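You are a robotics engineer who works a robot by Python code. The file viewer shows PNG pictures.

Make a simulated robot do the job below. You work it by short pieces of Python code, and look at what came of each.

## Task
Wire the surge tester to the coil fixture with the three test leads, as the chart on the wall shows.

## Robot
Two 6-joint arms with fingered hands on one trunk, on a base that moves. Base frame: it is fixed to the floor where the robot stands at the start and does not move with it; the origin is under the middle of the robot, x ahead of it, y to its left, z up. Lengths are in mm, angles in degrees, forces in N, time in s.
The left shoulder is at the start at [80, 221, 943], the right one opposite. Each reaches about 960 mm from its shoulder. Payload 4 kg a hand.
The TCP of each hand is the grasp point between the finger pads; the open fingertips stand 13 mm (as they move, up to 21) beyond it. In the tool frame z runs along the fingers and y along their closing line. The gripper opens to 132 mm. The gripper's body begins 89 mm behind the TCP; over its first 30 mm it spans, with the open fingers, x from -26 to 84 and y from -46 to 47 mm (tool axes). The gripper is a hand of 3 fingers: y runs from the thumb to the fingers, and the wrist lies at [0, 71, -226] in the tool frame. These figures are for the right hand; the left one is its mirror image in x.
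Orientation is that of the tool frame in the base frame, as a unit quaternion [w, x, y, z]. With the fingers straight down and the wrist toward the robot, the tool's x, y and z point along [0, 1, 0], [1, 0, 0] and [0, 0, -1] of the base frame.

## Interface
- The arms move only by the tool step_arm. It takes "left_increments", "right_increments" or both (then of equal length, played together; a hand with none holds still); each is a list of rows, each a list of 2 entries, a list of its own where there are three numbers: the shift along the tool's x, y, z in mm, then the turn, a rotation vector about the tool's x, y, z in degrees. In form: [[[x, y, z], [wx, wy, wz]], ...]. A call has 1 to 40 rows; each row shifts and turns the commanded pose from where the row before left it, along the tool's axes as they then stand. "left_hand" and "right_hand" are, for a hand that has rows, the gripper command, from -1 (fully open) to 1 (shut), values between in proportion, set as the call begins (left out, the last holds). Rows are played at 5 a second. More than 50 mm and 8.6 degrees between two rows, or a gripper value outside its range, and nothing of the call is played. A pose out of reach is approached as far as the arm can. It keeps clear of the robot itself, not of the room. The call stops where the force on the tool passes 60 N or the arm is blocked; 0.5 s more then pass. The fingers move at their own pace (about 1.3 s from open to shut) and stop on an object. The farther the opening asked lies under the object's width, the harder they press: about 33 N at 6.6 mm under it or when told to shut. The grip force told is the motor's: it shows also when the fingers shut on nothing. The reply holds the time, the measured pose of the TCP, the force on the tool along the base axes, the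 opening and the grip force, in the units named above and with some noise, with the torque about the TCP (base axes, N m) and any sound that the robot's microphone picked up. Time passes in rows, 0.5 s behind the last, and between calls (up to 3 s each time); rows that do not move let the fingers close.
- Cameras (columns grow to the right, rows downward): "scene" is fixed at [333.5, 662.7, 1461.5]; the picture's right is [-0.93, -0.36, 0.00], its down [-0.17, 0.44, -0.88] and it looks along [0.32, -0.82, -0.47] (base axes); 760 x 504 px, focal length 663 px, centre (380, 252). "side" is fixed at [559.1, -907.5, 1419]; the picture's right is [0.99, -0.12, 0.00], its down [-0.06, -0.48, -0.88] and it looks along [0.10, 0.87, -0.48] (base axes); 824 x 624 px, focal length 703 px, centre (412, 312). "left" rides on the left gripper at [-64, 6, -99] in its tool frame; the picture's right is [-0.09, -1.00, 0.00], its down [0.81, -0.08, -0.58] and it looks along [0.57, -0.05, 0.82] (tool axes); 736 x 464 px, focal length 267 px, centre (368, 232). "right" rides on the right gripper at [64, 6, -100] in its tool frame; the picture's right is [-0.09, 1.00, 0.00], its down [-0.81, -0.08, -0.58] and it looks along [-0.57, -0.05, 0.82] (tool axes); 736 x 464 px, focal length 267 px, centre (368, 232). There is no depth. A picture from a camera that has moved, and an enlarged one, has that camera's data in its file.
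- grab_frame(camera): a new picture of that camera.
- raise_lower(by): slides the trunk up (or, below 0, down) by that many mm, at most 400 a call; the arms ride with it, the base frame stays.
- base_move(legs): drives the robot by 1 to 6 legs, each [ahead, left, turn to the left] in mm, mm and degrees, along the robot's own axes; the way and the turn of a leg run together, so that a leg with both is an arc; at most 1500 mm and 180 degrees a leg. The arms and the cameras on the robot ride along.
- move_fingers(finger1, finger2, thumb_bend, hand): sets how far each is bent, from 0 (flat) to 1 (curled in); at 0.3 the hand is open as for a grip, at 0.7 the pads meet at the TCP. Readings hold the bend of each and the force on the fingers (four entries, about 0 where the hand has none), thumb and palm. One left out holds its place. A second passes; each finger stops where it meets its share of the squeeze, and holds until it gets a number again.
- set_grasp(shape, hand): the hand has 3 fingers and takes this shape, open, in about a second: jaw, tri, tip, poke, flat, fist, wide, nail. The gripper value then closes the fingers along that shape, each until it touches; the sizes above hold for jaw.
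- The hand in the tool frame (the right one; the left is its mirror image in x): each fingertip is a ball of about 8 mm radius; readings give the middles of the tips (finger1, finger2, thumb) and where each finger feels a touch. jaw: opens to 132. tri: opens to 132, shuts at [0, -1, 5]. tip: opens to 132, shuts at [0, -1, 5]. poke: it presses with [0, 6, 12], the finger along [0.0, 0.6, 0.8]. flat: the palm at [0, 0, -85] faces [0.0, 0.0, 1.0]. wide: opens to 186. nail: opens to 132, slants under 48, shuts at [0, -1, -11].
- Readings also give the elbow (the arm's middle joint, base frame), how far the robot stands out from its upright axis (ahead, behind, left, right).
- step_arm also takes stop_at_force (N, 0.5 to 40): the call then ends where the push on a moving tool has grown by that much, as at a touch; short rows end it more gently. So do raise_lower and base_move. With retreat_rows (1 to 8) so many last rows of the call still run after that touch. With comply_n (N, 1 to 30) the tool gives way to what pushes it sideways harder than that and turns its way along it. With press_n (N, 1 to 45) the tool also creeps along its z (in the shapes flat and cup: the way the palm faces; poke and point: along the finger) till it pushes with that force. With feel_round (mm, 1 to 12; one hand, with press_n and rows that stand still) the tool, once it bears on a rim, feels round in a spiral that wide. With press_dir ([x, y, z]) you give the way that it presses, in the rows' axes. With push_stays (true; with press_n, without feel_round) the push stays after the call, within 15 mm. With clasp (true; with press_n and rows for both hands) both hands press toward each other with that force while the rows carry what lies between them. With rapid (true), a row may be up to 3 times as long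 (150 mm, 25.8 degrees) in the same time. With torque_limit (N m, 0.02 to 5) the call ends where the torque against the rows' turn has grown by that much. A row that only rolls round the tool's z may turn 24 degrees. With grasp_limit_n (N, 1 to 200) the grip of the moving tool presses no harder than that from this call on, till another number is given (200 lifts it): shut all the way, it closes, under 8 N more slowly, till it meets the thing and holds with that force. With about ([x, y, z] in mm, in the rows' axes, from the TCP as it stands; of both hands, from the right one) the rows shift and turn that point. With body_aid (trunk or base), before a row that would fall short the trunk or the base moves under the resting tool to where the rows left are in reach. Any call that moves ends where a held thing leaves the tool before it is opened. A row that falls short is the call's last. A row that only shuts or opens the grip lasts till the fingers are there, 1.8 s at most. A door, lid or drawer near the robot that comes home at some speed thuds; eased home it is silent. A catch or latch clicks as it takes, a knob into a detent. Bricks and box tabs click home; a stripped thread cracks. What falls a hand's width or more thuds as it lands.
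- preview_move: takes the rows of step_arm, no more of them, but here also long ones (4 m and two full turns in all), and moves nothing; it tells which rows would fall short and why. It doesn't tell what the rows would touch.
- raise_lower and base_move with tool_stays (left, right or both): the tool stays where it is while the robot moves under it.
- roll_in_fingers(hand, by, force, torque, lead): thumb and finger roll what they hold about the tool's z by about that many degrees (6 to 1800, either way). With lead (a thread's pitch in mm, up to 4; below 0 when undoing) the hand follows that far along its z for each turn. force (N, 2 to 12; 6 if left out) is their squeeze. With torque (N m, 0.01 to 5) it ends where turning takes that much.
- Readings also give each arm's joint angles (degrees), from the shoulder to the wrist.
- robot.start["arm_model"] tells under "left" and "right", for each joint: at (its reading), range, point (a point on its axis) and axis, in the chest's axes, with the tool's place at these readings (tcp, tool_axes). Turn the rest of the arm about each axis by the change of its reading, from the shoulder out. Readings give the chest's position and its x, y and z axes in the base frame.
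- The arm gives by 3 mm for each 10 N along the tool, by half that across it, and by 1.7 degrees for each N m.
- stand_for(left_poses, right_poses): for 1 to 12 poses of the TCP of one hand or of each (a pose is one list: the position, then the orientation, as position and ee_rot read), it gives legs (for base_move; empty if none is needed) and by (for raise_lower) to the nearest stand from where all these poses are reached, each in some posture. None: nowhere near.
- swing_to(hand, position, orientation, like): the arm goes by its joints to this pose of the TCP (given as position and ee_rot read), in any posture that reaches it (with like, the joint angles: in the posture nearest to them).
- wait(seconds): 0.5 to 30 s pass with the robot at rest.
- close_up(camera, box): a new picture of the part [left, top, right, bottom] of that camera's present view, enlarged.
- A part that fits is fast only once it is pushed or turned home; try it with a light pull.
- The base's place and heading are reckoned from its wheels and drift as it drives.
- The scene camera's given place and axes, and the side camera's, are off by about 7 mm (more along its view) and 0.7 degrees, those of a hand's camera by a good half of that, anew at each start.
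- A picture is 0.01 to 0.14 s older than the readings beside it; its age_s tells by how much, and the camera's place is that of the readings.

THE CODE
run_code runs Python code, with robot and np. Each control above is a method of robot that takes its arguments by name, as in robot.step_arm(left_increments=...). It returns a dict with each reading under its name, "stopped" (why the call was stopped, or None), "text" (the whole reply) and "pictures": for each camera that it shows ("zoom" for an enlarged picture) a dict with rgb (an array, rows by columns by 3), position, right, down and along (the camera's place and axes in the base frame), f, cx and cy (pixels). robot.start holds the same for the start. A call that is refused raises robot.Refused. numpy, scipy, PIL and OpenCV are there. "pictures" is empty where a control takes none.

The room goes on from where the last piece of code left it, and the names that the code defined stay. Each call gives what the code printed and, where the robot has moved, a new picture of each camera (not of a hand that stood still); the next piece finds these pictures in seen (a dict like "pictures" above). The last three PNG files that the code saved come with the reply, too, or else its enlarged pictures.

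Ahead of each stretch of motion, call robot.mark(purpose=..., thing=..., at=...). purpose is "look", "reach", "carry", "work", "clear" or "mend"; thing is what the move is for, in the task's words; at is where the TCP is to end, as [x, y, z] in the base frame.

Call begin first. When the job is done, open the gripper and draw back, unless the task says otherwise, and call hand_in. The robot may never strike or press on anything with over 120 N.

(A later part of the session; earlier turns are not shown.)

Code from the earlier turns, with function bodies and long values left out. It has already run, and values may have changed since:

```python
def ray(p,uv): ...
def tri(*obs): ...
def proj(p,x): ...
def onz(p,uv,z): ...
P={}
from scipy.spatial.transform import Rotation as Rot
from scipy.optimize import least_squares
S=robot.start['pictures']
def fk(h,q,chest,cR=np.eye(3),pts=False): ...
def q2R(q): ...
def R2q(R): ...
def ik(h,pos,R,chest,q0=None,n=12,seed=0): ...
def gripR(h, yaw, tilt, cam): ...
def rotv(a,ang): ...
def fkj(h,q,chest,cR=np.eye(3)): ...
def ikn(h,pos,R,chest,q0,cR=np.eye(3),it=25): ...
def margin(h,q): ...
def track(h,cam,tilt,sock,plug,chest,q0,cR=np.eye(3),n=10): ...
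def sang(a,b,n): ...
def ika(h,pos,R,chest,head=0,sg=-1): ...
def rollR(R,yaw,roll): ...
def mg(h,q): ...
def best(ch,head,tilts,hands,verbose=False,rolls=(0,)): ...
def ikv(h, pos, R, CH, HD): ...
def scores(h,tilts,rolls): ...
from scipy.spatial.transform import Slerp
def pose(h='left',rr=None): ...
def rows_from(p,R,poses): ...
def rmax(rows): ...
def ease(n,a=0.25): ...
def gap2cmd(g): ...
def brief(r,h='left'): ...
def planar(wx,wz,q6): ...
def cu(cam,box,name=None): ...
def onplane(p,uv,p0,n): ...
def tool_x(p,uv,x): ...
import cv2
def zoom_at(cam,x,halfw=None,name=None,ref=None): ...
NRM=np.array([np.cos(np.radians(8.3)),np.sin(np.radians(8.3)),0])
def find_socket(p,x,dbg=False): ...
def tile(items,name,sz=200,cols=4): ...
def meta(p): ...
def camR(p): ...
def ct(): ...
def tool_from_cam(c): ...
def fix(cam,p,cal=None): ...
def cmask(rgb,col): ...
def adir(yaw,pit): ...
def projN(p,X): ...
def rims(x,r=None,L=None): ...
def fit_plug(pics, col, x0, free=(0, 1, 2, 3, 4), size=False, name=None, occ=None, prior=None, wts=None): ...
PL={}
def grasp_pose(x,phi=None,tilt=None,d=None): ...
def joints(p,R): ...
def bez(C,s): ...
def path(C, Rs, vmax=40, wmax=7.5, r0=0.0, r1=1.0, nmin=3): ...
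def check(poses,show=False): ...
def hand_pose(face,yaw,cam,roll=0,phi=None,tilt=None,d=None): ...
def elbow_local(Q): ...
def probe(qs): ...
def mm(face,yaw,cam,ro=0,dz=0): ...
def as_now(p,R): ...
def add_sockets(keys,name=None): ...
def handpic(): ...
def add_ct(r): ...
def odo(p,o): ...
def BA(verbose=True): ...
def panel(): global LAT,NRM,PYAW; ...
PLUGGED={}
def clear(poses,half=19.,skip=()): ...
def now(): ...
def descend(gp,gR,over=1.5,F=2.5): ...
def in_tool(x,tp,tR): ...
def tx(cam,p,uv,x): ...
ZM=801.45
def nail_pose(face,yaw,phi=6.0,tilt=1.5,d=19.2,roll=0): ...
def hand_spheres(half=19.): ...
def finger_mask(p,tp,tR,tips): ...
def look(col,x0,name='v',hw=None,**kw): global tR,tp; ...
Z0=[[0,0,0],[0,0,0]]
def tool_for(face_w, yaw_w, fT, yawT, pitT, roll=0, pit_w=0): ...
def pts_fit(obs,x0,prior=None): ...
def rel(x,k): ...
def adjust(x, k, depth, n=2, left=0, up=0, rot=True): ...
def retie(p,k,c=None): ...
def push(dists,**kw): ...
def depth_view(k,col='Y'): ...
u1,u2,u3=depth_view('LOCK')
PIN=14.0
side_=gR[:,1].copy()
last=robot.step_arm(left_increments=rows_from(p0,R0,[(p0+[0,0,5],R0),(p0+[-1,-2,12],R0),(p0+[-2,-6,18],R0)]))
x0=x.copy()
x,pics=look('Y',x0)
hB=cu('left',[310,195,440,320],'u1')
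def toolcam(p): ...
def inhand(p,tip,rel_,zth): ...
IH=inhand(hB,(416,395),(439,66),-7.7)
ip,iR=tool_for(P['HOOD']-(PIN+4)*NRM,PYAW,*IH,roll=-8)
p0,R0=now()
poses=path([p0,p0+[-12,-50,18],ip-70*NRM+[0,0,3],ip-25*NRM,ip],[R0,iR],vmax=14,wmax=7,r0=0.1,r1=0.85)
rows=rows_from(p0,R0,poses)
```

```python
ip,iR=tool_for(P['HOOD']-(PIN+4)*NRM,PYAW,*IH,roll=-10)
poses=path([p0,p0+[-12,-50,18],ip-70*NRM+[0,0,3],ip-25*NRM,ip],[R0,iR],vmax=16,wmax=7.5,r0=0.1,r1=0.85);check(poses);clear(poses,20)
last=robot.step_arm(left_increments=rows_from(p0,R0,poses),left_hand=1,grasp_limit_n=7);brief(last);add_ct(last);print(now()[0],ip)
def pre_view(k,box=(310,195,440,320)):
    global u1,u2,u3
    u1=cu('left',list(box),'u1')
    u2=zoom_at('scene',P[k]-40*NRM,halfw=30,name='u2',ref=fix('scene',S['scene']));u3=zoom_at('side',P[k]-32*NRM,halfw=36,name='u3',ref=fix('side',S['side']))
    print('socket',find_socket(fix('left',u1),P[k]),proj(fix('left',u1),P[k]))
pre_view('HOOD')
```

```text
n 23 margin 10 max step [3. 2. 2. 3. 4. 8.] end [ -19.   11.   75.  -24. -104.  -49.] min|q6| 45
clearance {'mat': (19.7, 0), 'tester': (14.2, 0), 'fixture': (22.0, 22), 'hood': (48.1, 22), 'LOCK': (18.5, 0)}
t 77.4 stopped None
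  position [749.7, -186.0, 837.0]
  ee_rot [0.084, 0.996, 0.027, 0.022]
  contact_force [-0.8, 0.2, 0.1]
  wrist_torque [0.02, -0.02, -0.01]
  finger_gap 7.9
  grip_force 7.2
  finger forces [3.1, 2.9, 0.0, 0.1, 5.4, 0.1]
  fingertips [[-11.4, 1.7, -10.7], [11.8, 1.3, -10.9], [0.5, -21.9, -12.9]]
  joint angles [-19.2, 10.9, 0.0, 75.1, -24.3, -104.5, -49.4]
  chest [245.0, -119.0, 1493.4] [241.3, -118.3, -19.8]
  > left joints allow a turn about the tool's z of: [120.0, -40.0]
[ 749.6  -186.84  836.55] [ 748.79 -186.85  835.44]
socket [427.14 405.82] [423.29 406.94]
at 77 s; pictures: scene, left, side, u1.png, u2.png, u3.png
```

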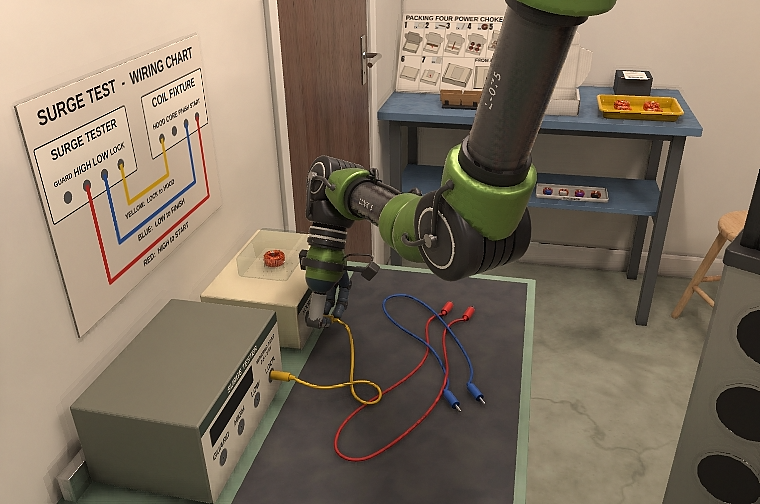

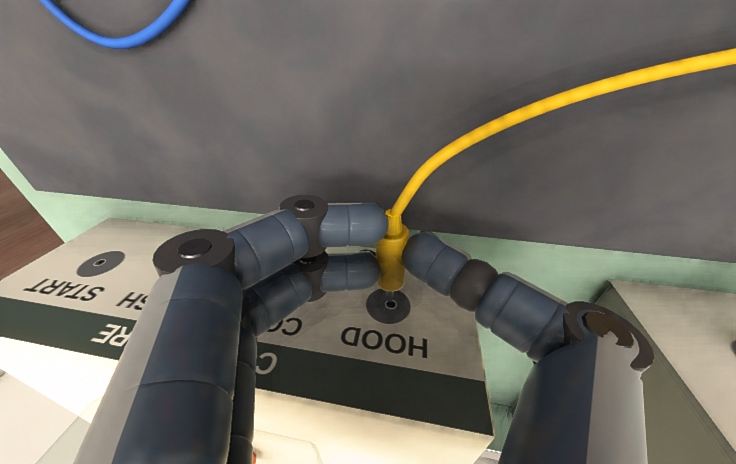

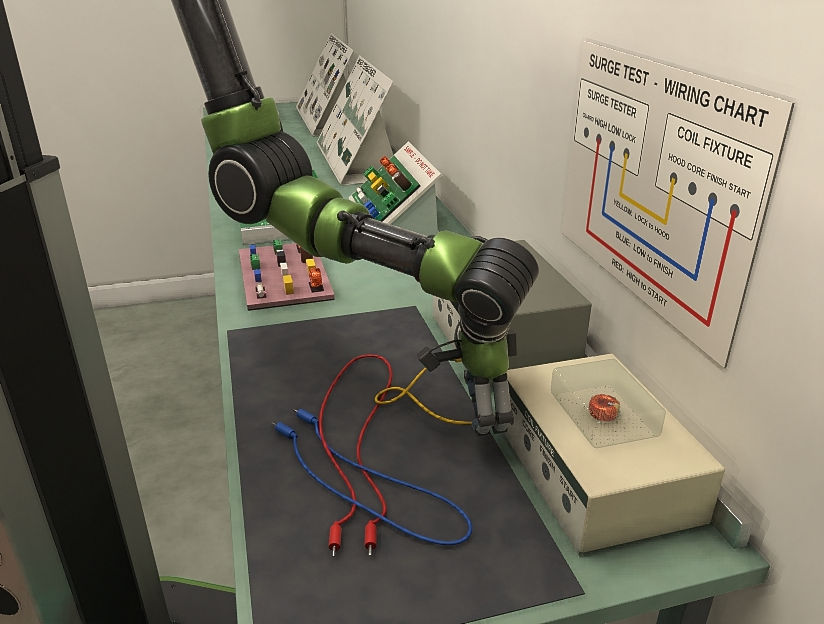

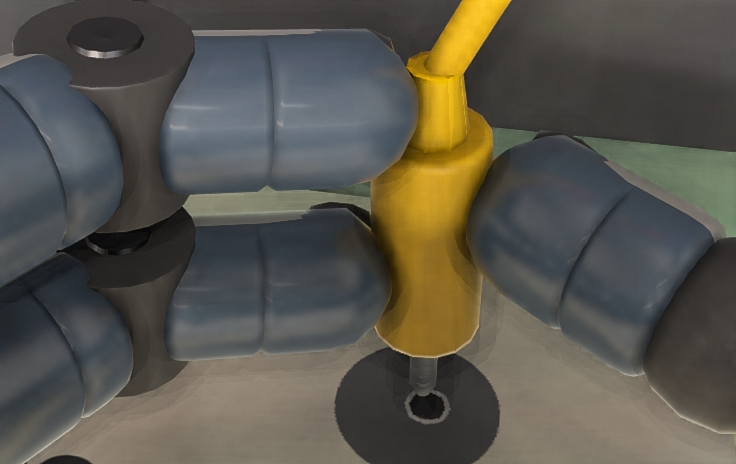

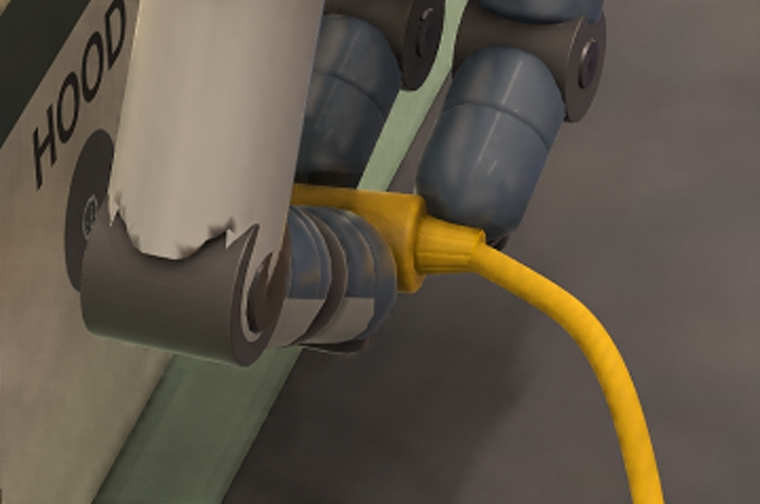

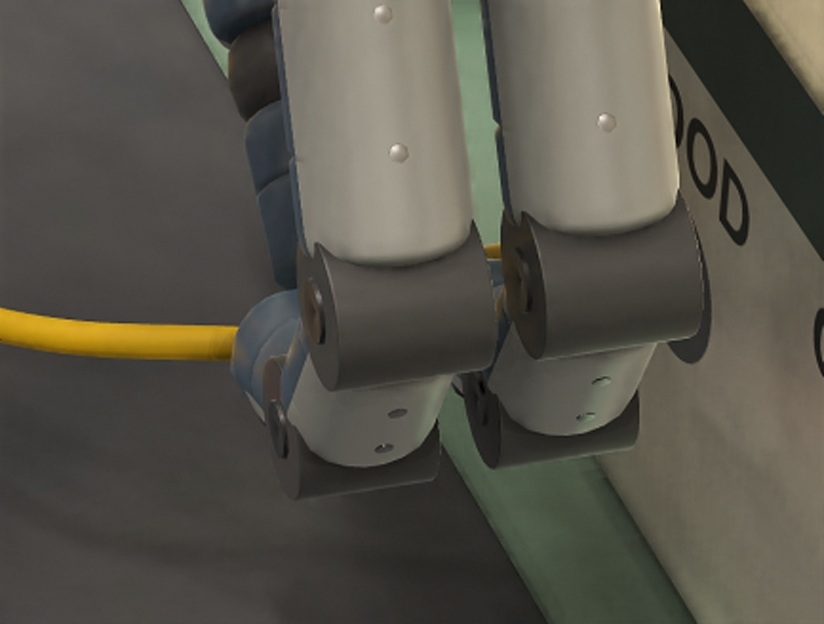

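```python
def solve(k,tip,relh,sock,rels,backs=None,relside=None):
    q1=retie(u1,k,sock);q2=fix('scene',u2);ob=[(q1,14.35,np.array(tip,float),.2),(q1,-36,np.array(relh,float),.2)]
    if rels is not None: ob.append((q2,-35.6,np.array(rels,float),.3))
    if backs is not None: ob.append((q2,-28,np.array(backs,float),.5))
    if relside is not None: ob.append((fix('side',u3),-36,np.array(relside,float),.3))
    xx,f=pts_fit(ob,np.r_[P[k]-18*NRM,PYAW,0]);print(xx,f);rel(xx,k);t_,R_=tool_from_cam(u1);f_,a_=in_tool(xx,t_,R_);print('in tool',f_,np.degrees([np.arctan2(-a_[1],a_[0]),np.arcsin(a_[2])]));return xx
xx=solve('HOOD',(423,396),(431,66),(427.5,406.5),(477,250),(418,243))
```

```text
camera shift [ 0.15 -0.53  0.11]
[ 769.71 -173.4   842.17   10.25    0.38] [-0.01  0.04 -0.17  0.76  0.38  0.42  0.99  0.57]
tip rel socket: in -3.1 left -0.7 up 0.6 | yaw err 2.1 pitch 0.4
in tool [ 21.22 -12.04  -7.38] [7.18 0.6 ]
at 77 s; pictures: none, as the robot has not moved
```

```python
def feed(xx,k,to=3.5,F=3):
    rows,ps=adjust(xx,k,-2.0);p0,R0=now();pe,Re=ps[-1]
    ps+=[(pe+s*NRM,Re) for s in np.arange(1,to+2.01,1.1)]
    robot.mark(purpose='work',thing={'Y':'yellow','R':'red','B':'blue'}[COL]+' test lead',at=(pe+16*NRM).tolist())
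    return robot.step_arm(left_increments=rows_from(p0,R0,ps),stop_at_force=F)
COL='Y'
last=feed(xx,'HOOD');brief(last);add_ct(last);print(now()[0])
u1,u2,u3=depth_view('HOOD')
```

```text
t 78.9 stopped None
  position [754.9, -185.0, 835.5]
  ee_rot [0.084, 0.996, 0.01, 0.021]
  contact_force [0.5, -0.4, 0.2]
  wrist_torque [0.02, -0.02, 0.01]
  finger_gap 7.9
  grip_force 7.3
  finger forces [2.9, 3.0, 0.1, 0.0, 5.7, 0.0]
  fingertips [[-11.4, 1.7, -10.7], [11.8, 1.3, -10.9], [0.5, -21.9, -12.9]]
  joint angles [-18.7, 11.3, 0.0, 74.5, -25.0, -103.4, -51.5]
  chest [245.0, -119.1, 1493.4] [241.2, -118.3, -19.8]
  > left joints allow a turn about the tool's z of: [110.0, -40.0]
[ 755.08 -185.26  835.31]
relief end when home: scene [447.12 259.97] per mm [8.41 1.  ] side [256.73 339.39]
at 79 s; pictures: scene, left, side, u1.png, u2.png, u3.png
```

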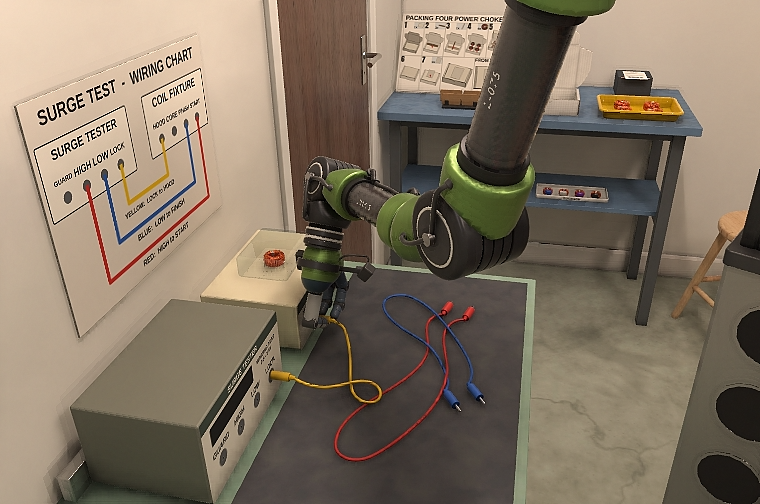

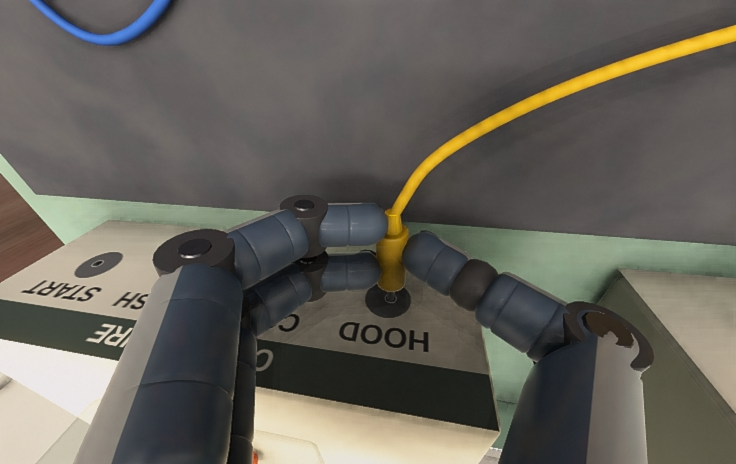

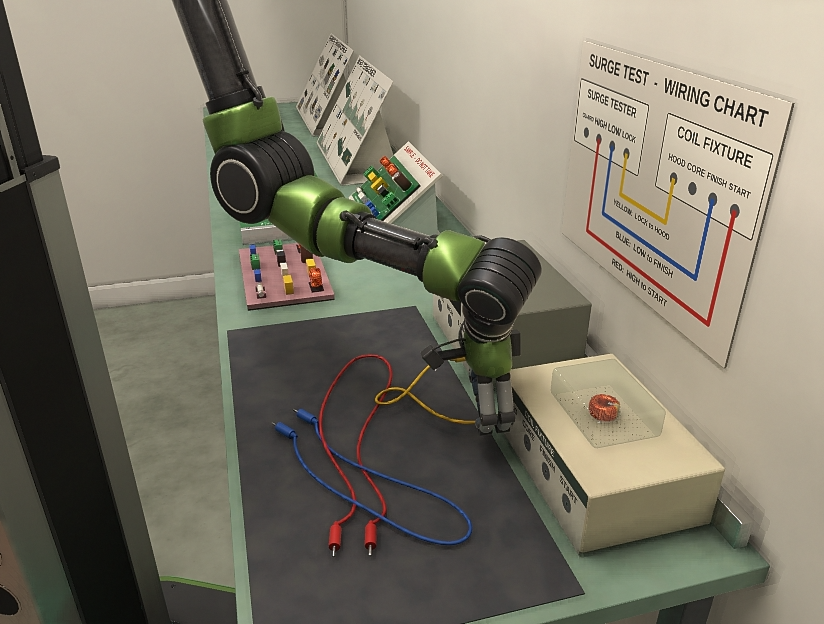

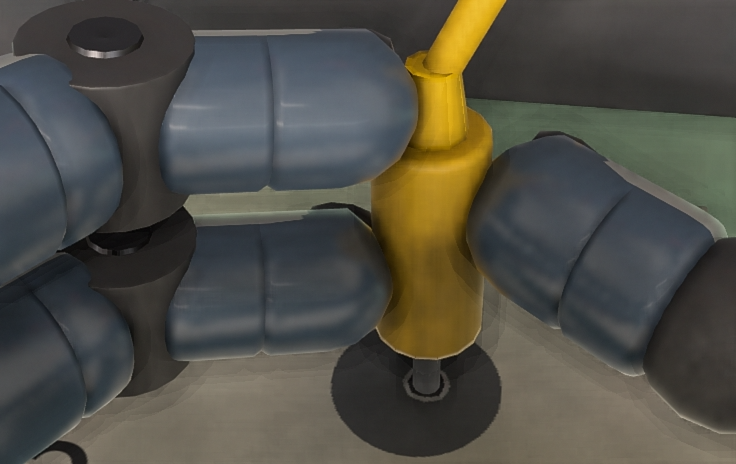

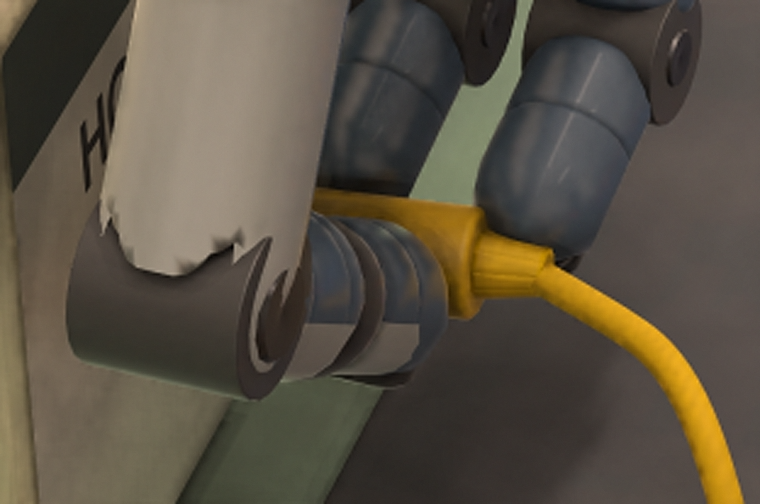

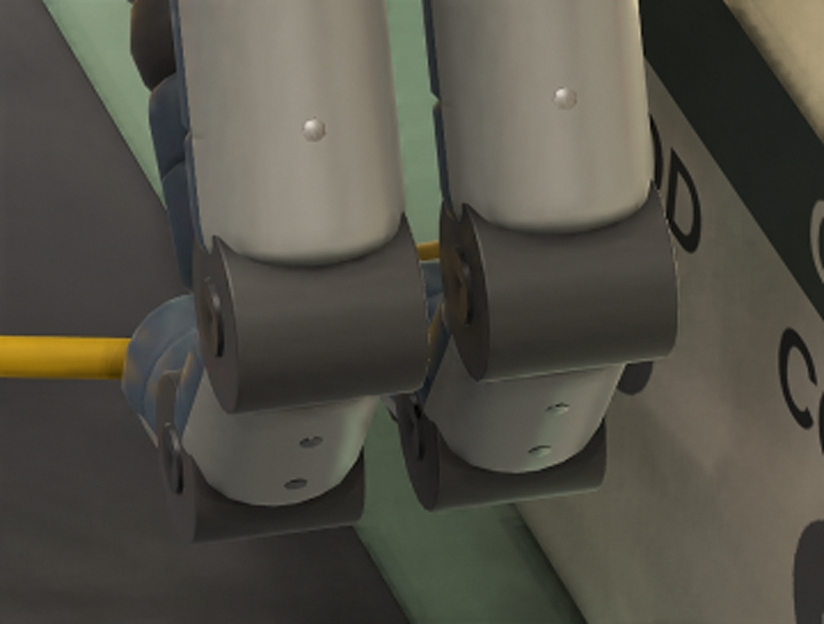

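```python
def home(first=5.5,second=15,F=18):
    global last
    last=push(list(np.linspace(0,first,4)[1:]),stop_at_force=6);print(last['stopped'],last['left_position'],last['left_contact_force'])
    last=push([0]+list(np.linspace(0,second,8)[1:]),stop_at_force=F,left_hand=1,grasp_limit_n=16);brief(last);print(now()[0])
home()
u1,u2,u3=depth_view('HOOD')
```

```text
None [757.3, -183.6, 835.3] [-4.7, -1.0, -0.4]
t 81.8 stopped None
  position [767.1, -182.1, 834.4]
  ee_rot [0.081, 0.996, 0.012, 0.018]
  contact_force [-17.4, -3.0, 2.7]
  wrist_torque [0.03, -0.14, 0.14]
  finger_gap 6.9
  grip_force 15.7
  finger forces [11.7, 7.9, 0.0, 0.1, 13.1, 0.1]
  fingertips [[-11.4, 1.7, -10.7], [11.8, 1.3, -10.9], [0.1, -19.7, -13.8]]
  joint angles [-17.1, 13.3, 0.0, 71.6, -25.2, -102.3, -52.7]
  chest [240.7, -120.2, 1495.0] [241.1, -118.3, -19.8]
  > left joints allow a turn about the tool's z of: [110.0, -230.0]
  > heard: snap
[ 768.15 -182.25  834.97]
relief end when home: scene [447.12 259.97] per mm [8.41 1.  ] side [256.73 339.39]
at 82 s; pictures: scene, left, side, u1.png, u2.png, u3.png
```

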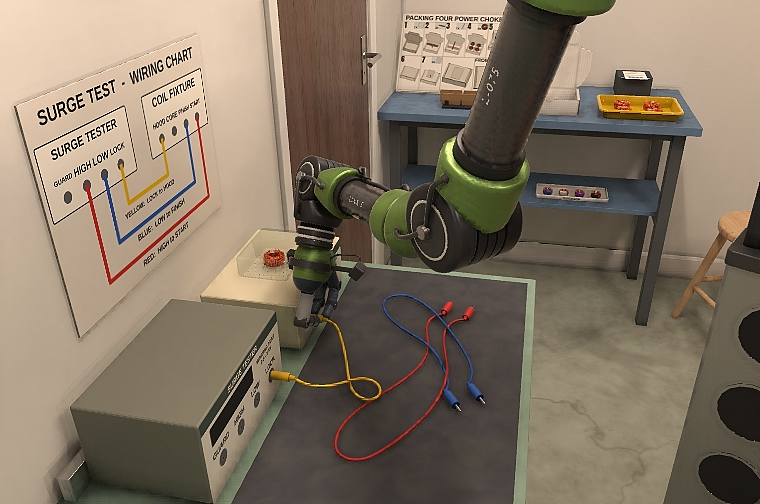

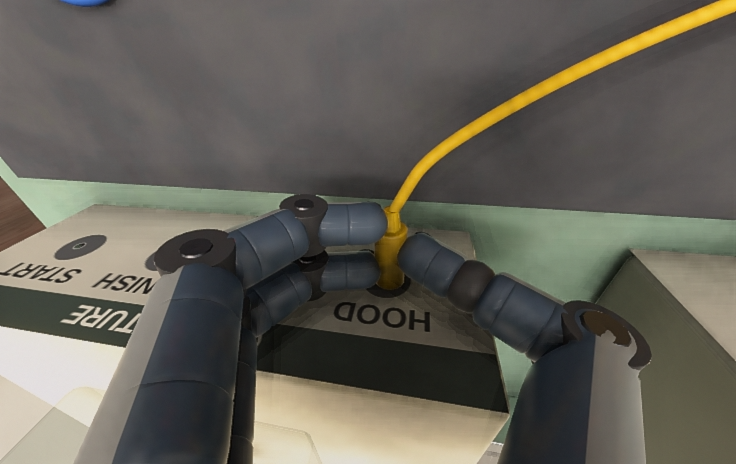

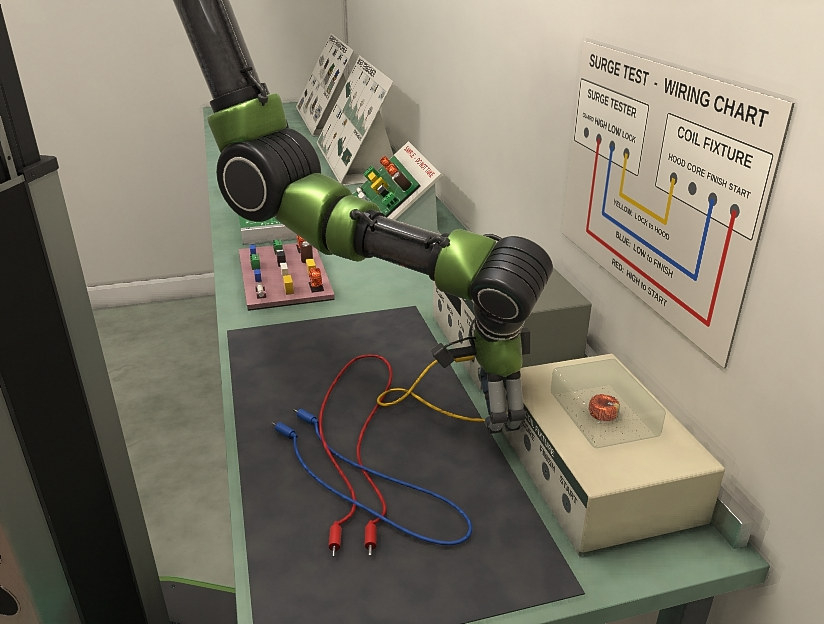

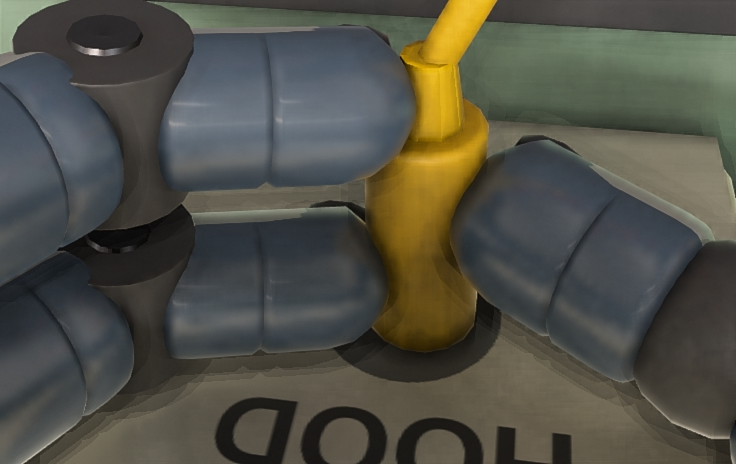

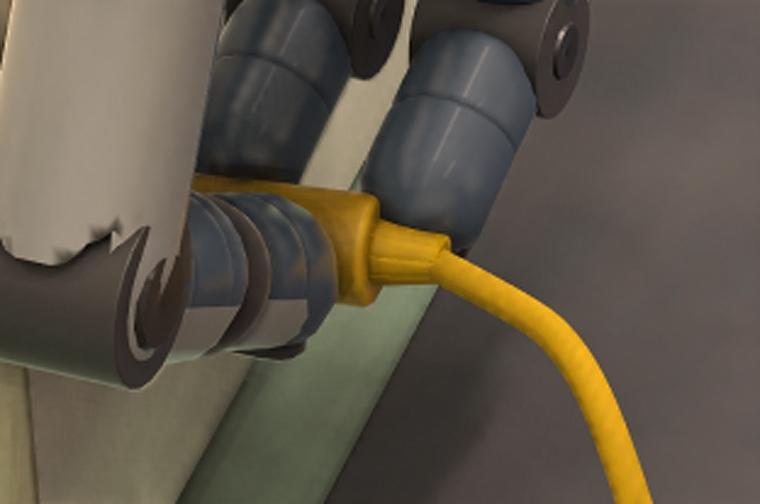

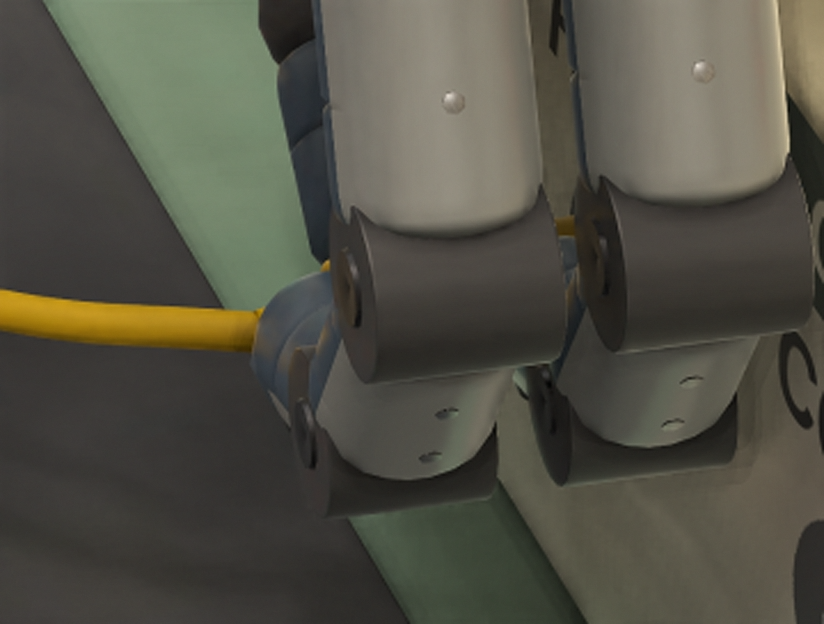

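```python
def pull(want=4.0):
    global last
    f=-np.array(last['left_contact_force'])@NRM;d=(f+want)/2.45
    last=push(list(-np.linspace(0,d,max(3,int(d/2)+1))[1:])+[-d,-d],stop_at_force=float(min(40,f+want+1.5)));brief(last);print(now()[0])
pull()
u1,u2,u3=depth_view('HOOD')
```

```text
t 83.1 stopped None
  position [766.3, -181.7, 834.2]
  ee_rot [0.083, 0.996, 0.011, 0.021]
  contact_force [-1.8, -0.3, 1.9]
  wrist_torque [-0.01, -0.04, 0.0]
  finger_gap 7.1
  grip_force 15.3
  finger forces [8.5, 7.6, 0.1, 0.1, 13.7, 0.1]
  fingertips [[-11.4, 1.7, -10.7], [11.8, 1.3, -10.9], [0.1, -19.7, -13.8]]
  joint angles [-17.5, 12.6, 0.0, 72.7, -25.3, -102.5, -52.3]
  chest [245.2, -119.0, 1493.0] [241.5, -118.2, -19.8]
  > left joints allow a turn about the tool's z of: [110.0, -230.0]
[ 767.3  -181.75  834.97]
relief end when home: scene [447.12 259.97] per mm [8.41 1.  ] side [256.73 339.39]
at 83 s; pictures: scene, right, side, u1.png, u2.png, u3.png
```

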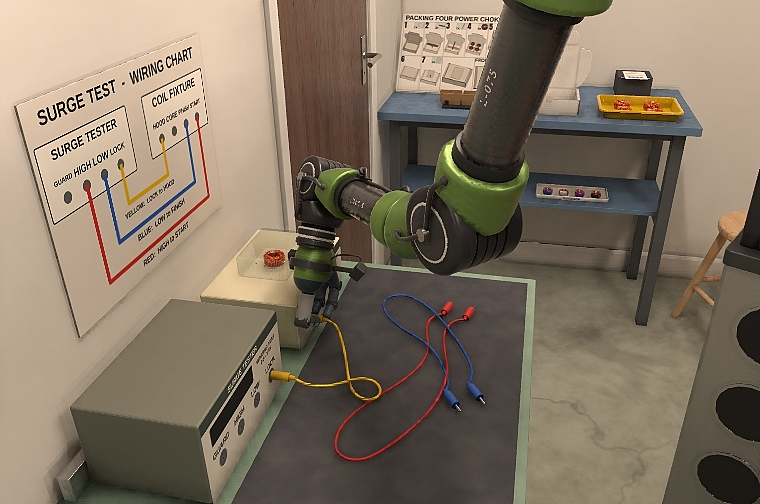

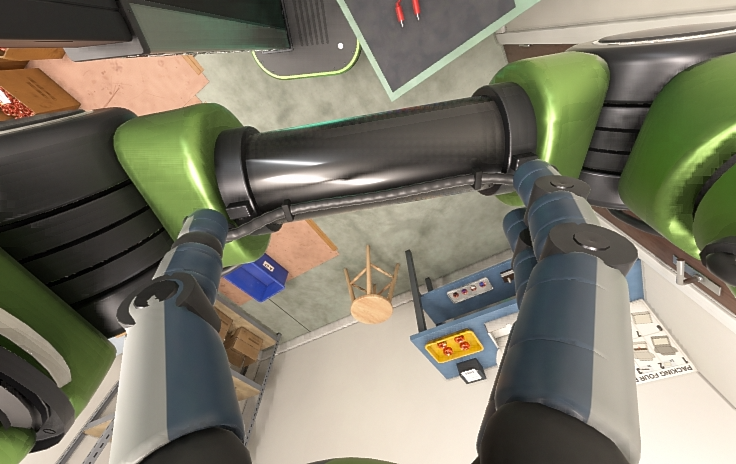

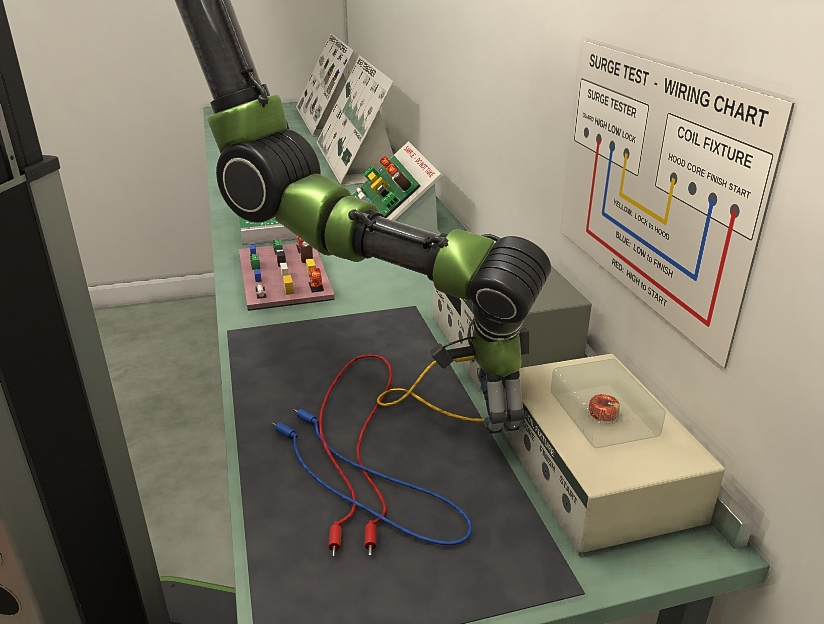

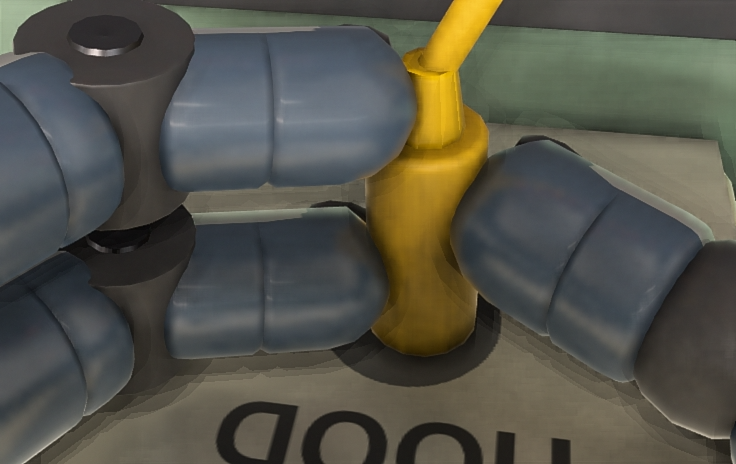

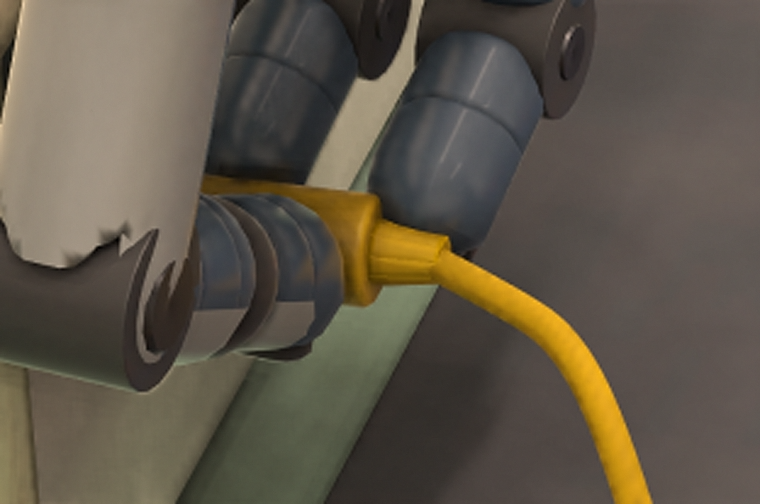

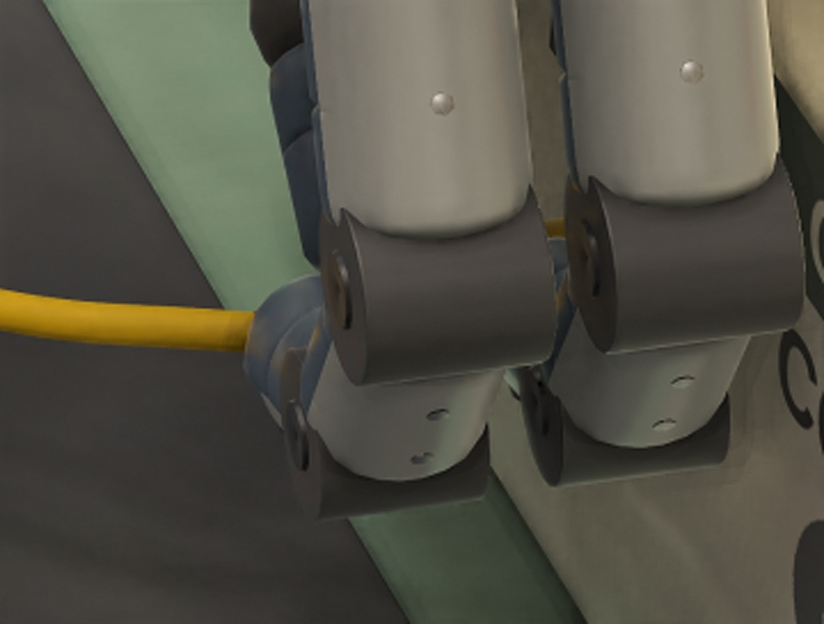

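```python
last=push([-1.5,-3,-3,-3],stop_at_force=7.5);brief(last);print(now()[0])
PLUGGED['HOOD']='Y'
def cmask(rgb,col):
    f=cv2.GaussianBlur(rgb,(0,0),0.8).astype(np.float32)+4;R,Gc,Bc=f[...,0],f[...,1],f[...,2]
    if col=='Y': return ((np.minimum(R,Gc)-Bc)/np.maximum(R,Gc)>0.40)&(R>Gc)&(R>45)
    if col=='R': return ((R-np.maximum(Gc,Bc))/R>0.42)&(R>45)
    if col=='B': return ((Bc-R)/Bc>0.27)&(Bc>45)
def find(k,name=None):
    c=PL[k][:3]-10*adir(PL[k][3],0);pics=[fix(cam,zoom_at(cam,c,ref=fix(cam,S[cam]))) for cam in ['scene','side']]
    x,e,n=fit_plug(pics,k[0],PL[k],name=name);print(k,x,e,n);PL[k]=x
find('B2','v');find('B1')
print(np.linalg.norm((PL['B1']-PL['B2'])[:2]))
gp,gR=nail_pose(np.r_[PL['B2'][:2],ZM+6.5],PL['B2'][3],roll=-4,d=19.4);p0,R0=now();pre=gp+[0,0,22]
poses=path([p0,p0+[0,0,34]-12*NRM,p0+[-110,10,30],pre+[20,-5,50],pre+[0,0,25],pre],[R0,gR],vmax=32,wmax=7.5,r0=0.14,r1=0.9);check(poses,True);clear(poses[1:],24)
rows=rows_from(p0,R0,poses);print(rmax(rows),robot.preview_move(left_increments=rows)['text'])
```

```text
t 84.6 stopped stopped in row 4 (left hand): the force on the tool changed by as much as was asked; the commanded pose now lies on the row's line, as far along as the tool got
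  position [766.3, -182.6, 834.7]
  ee_rot [0.083, 0.996, 0.01, 0.021]
  contact_force [1.7, -0.8, -0.8]
  wrist_torque [0.02, 0.06, -0.06]
  finger_gap 7.0
  grip_force 16.1
  finger forces [8.6, 7.6, 0.0, 0.0, 11.8, 0.0]
  fingertips [[-12.3, 0.9, -11.7], [11.8, 1.3, -10.9], [0.1, -19.7, -13.8]]
  joint angles [-17.5, 12.5, 0.0, 72.9, -25.2, -102.5, -52.5]
  chest [245.6, -119.2, 1493.0] [241.2, -118.3, -19.8]
  > left joints allow a turn about the tool's z of: [110.0, -230.0]
  > stopped in row 4 (left hand): the force on the tool changed by as much as was asked; the commanded pose now lies on the row's line, as far along as the tool got
[ 766.57 -182.75  835.51]
B2 [ 474.64 -109.55  808.61  134.9     0.14] 0.21253067396814268 [94, 102]
B1 [503.5  -81.92 808.4  134.94  -0.28] 0.18946272315263918 [90, 103]
39.956832155688744
n 25 margin -10 max step [1. 2. 4. 5. 5. 8.] end [-28. -25. 107.  36. -87.  84.] min|q6| 87
[ 764.41 -182.88  839.75] [ -18.   12.   73.  -25. -103.  -53.]
[ 753.83 -182.26  848.45] [ -18.   11.   77.  -25. -105.  -53.]
[ 737.16 -180.24  854.65] [ -19.    8.   81.  -25. -108.  -51.]
[ 722.01 -177.95  857.94] [ -20.    7.   84.  -23. -112.  -46.]
[ 705.98 -175.22  860.29] [ -21.    5.   86.  -20. -115.  -39.]
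[ 690.31 -172.34  861.88] [ -22.    4.   88.  -17. -118.  -32.]
[ 675.08 -169.36  862.95] [ -22.    2.   90.  -14. -121.  -25.]
[ 660.24 -166.33  863.63] [ -23.    0.   92.  -10. -123.  -18.]
[ 645.75 -163.25  864.  ] [ -23.   -1.   94.   -6. -124.  -10.]
[ 631.6  -160.15  864.1 ] [ -24.   -3.   96.   -1. -125.   -2.]
[ 617.8  -157.03  863.96] [ -24.   -4.   97.    3. -125.    7.]
[ 604.36 -153.92  863.58] [ -25.   -6.   99.    8. -125.   15.]
[ 591.27 -150.83  862.97] [ -25.   -8.  100.   12. -124.   23.]
[ 578.58 -147.77  862.12] [ -25.   -9.  102.   16. -122.   31.]
[ 566.29 -144.75  861.  ] [ -25.  -11.  103.   20. -120.   38.]
[ 554.46 -141.79  859.61] [ -26.  -13.  104.   23. -118.   45.]
[ 543.11 -138.91  857.88] [ -26.  -15.  106.   26. -114.   52.]
[ 532.31 -136.12  855.78] [ -26.  -17.  107.   29. -111.   58.]
[ 522.13 -133.46  853.21] [ -26.  -18.  108.   31. -107.   65.]
[ 512.66 -130.96  850.05] [ -27.  -20.  108.   33. -103.   70.]
[ 504.16 -128.69  846.11] [-27. -22. 109.  34. -98.  76.]
[ 497.41 -126.87  841.48] [-27. -23. 109.  35. -94.  80.]
[ 492.87 -125.64  836.55] [-28. -24. 109.  36. -90.  84.]
[ 489.21 -124.67  827.41] [-28. -25. 107.  36. -88.  84.]
[ 488.86 -124.57  822.66] [-28. -25. 107.  36. -87.  84.]
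clearance {'mat': (24.1, 23), 'tester': (51.1, 0), 'fixture': (17.4, 0), 'hood': (46.7, 0), 'LOCK': (87.5, 1), 'HOOD': (8.2, 0)}
(np.float64(17.903907778140063), np.float64(6.729326226492805)) left hand would fall short: row 6, 7, 8, 9, 10, 11, 12, 13, 14, 15, 16, 17, 19 (row 6: joint 5 at its end (1 is at the shoulder); short by 13.0 mm and 5.0 degrees; another posture of the arm reaches the last pose; with body_aid the robot looks for a place from which the rows are in reach)
left fingertips at the last pose, as now bent (base frame): [[495.0, -134.0, 832.0], [480.0, -115.0, 833.0], [471.0, -138.0, 834.0]]
at 85 s; pictures: scene, side, v.png
```

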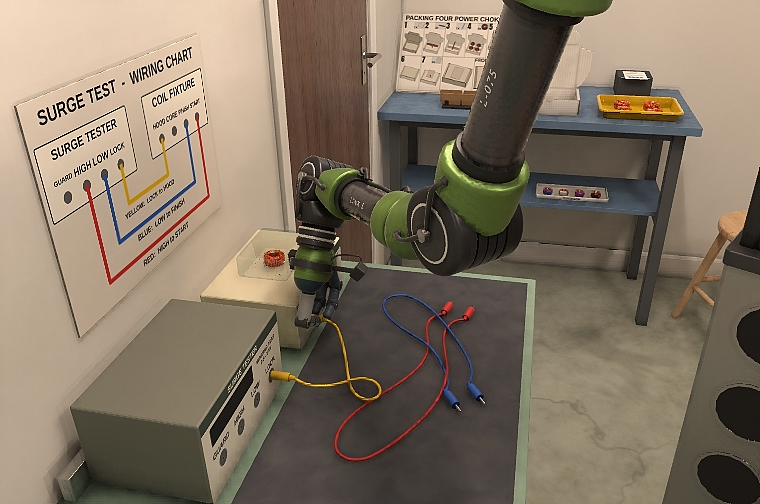

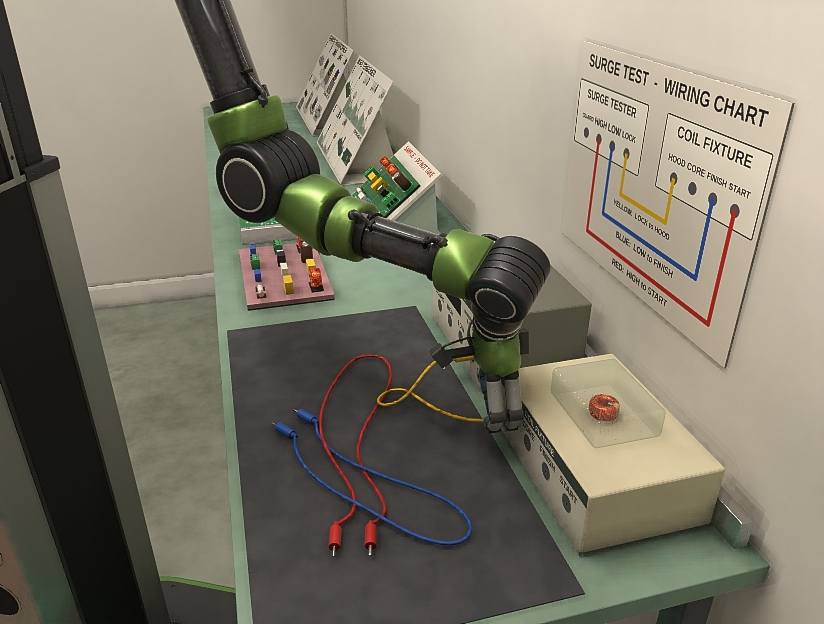

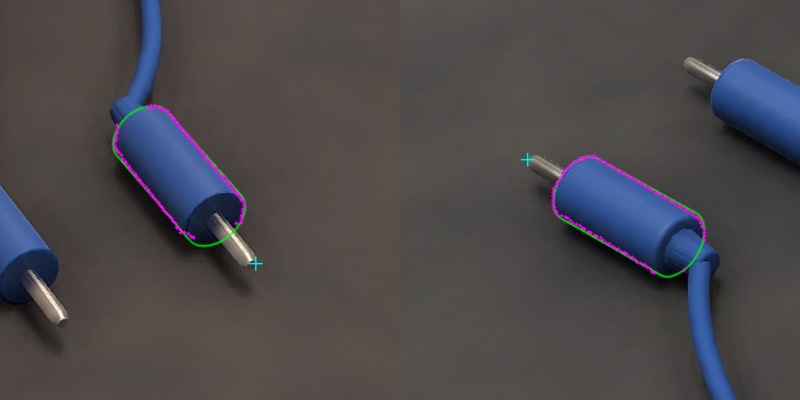

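```python
def path2(C,R0,R1,lean=0,vmax=32,wmax=7.5,r0=0.0,r1=1.0,peak=0.5):
    ss=np.linspace(0,1,241);X=np.array([bez(C,s) for s in ss]);sl=Slerp([0,1],Rot.from_matrix([R0,R1]))
    def ori(s):
        u=np.clip((s-r0)/(r1-r0),0,1);u=.5*u+.5*(3*u*u-2*u**3);w=u**(np.log(.5)/np.log(peak))
        return sl(u).as_matrix()@rotv(np.array([1.,0,0]),np.radians(lean*np.sin(np.pi*w)))
    RR=Rot.from_matrix([ori(s) for s in ss]);da=np.degrees((RR[:-1].inv()*RR[1:]).magnitude())
    c=np.r_[0,np.cumsum(np.hypot(np.linalg.norm(np.diff(X,axis=0),axis=1)/vmax,da/wmax))];n=max(3,int(np.ceil(c[-1]*1.18)))
    return [(bez(C,s),ori(s)) for s in np.interp(ease(n,0.2)*c[-1],c,ss)]
poses=path2([p0,p0+[0,0,34]-12*NRM,p0+[-110,10,28],pre+[20,-5,45],pre+[0,0,25],pre],R0,gR,lean=-13,r0=0.14,r1=0.9,peak=.45);check(poses);clear(poses[1:],27)
rows=rows_from(p0,R0,poses);t=robot.preview_move(left_increments=rows)['text'];print(rmax(rows),t)
if t.startswith('every'):
    robot.mark(purpose='clear',thing='yellow test lead',at=poses[2][0].tolist())
    last=robot.step_arm(left_increments=[Z0],left_hand=gap2cmd(38));brief(last)
    p0,R0=now();rows=rows_from(p0,R0,poses)
    last=robot.step_arm(left_increments=rows[:4]);p0,R0=poses[3]
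    robot.mark(purpose='reach',thing='blue test lead',at=gp.tolist())
    last=robot.step_arm(left_increments=rows[4:],left_hand=gap2cmd(18.5));brief(last);add_ct(last);print(now()[0],pre)
    x,pics=look('B',PL['B2'])
```

```text
n 25 margin 2 max step [2. 3. 5. 3. 3. 9.] end [-28. -25. 107.  36. -87.  84.] min|q6| 87
clearance {'mat': (23.8, 23), 'tester': (50.1, 0), 'fixture': (18.2, 0), 'hood': (47.1, 0), 'LOCK': (85.0, 1), 'HOOD': (10.3, 0)}
(np.float64(17.595136982699778), np.float64(6.895125450661655)) every row is in reach
left fingertips at the last pose, as now bent (base frame): [[495.0, -134.0, 833.0], [480.0, -115.0, 833.0], [471.0, -138.0, 834.0]]
t 85.5 stopped None
  position [764.9, -181.9, 835.8]
  ee_rot [0.083, 0.996, 0.011, 0.021]
  contact_force [-0.5, 0.3, -0.3]
  wrist_torque [0.03, 0.02, 0.02]
  finger_gap 37.5
  grip_force 0.0
  finger forces [0.1, 0.0, 0.0, 0.0, 0.1, 0.1]
  fingertips [[-11.8, 25.8, -11.1], [12.5, 27.1, -11.2], [0.3, -29.0, -12.9]]
  joint angles [-17.6, 12.4, 0.0, 73.0, -25.2, -102.6, -52.4]
  chest [245.1, -119.3, 1493.0] [241.2, -118.3, -19.8]
  > left joints allow a turn about the tool's z of: [110.0, -230.0]
t 91.4 stopped None
  position [487.0, -124.3, 822.9]
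  ee_rot [0.002, 0.431, 0.901, 0.039]
  contact_force [0.1, -0.1, 0.6]
  wrist_torque [0.02, 0.0, -0.02]
  finger_gap 18.3
  grip_force 0.1
  finger forces [0.0, 0.0, 0.0, 0.1, 0.0, 0.1]
  fingertips [[-12.1, 17.3, -11.2], [11.8, 17.6, -10.9], [-0.4, -18.6, -12.2]]
  joint angles [-28.3, -24.6, 0.0, 106.7, 35.8, -86.7, 83.8]
  chest [243.4, -118.9, 1494.3] [241.3, -118.3, -19.8]
  > left joints allow a turn about the tool's z of: [50.0, -70.0]
[ 487.99 -124.16  822.88] [ 488.86 -124.57  822.66]
plug [ 474.23 -108.45  809.01  134.83    0.26] res 0.21 [109, 75, 36] | in tool: face [20.94 -2.76 14.34] yaw 6.1 pitch 1.0
at 91 s; pictures: scene, left, side, v.png
```

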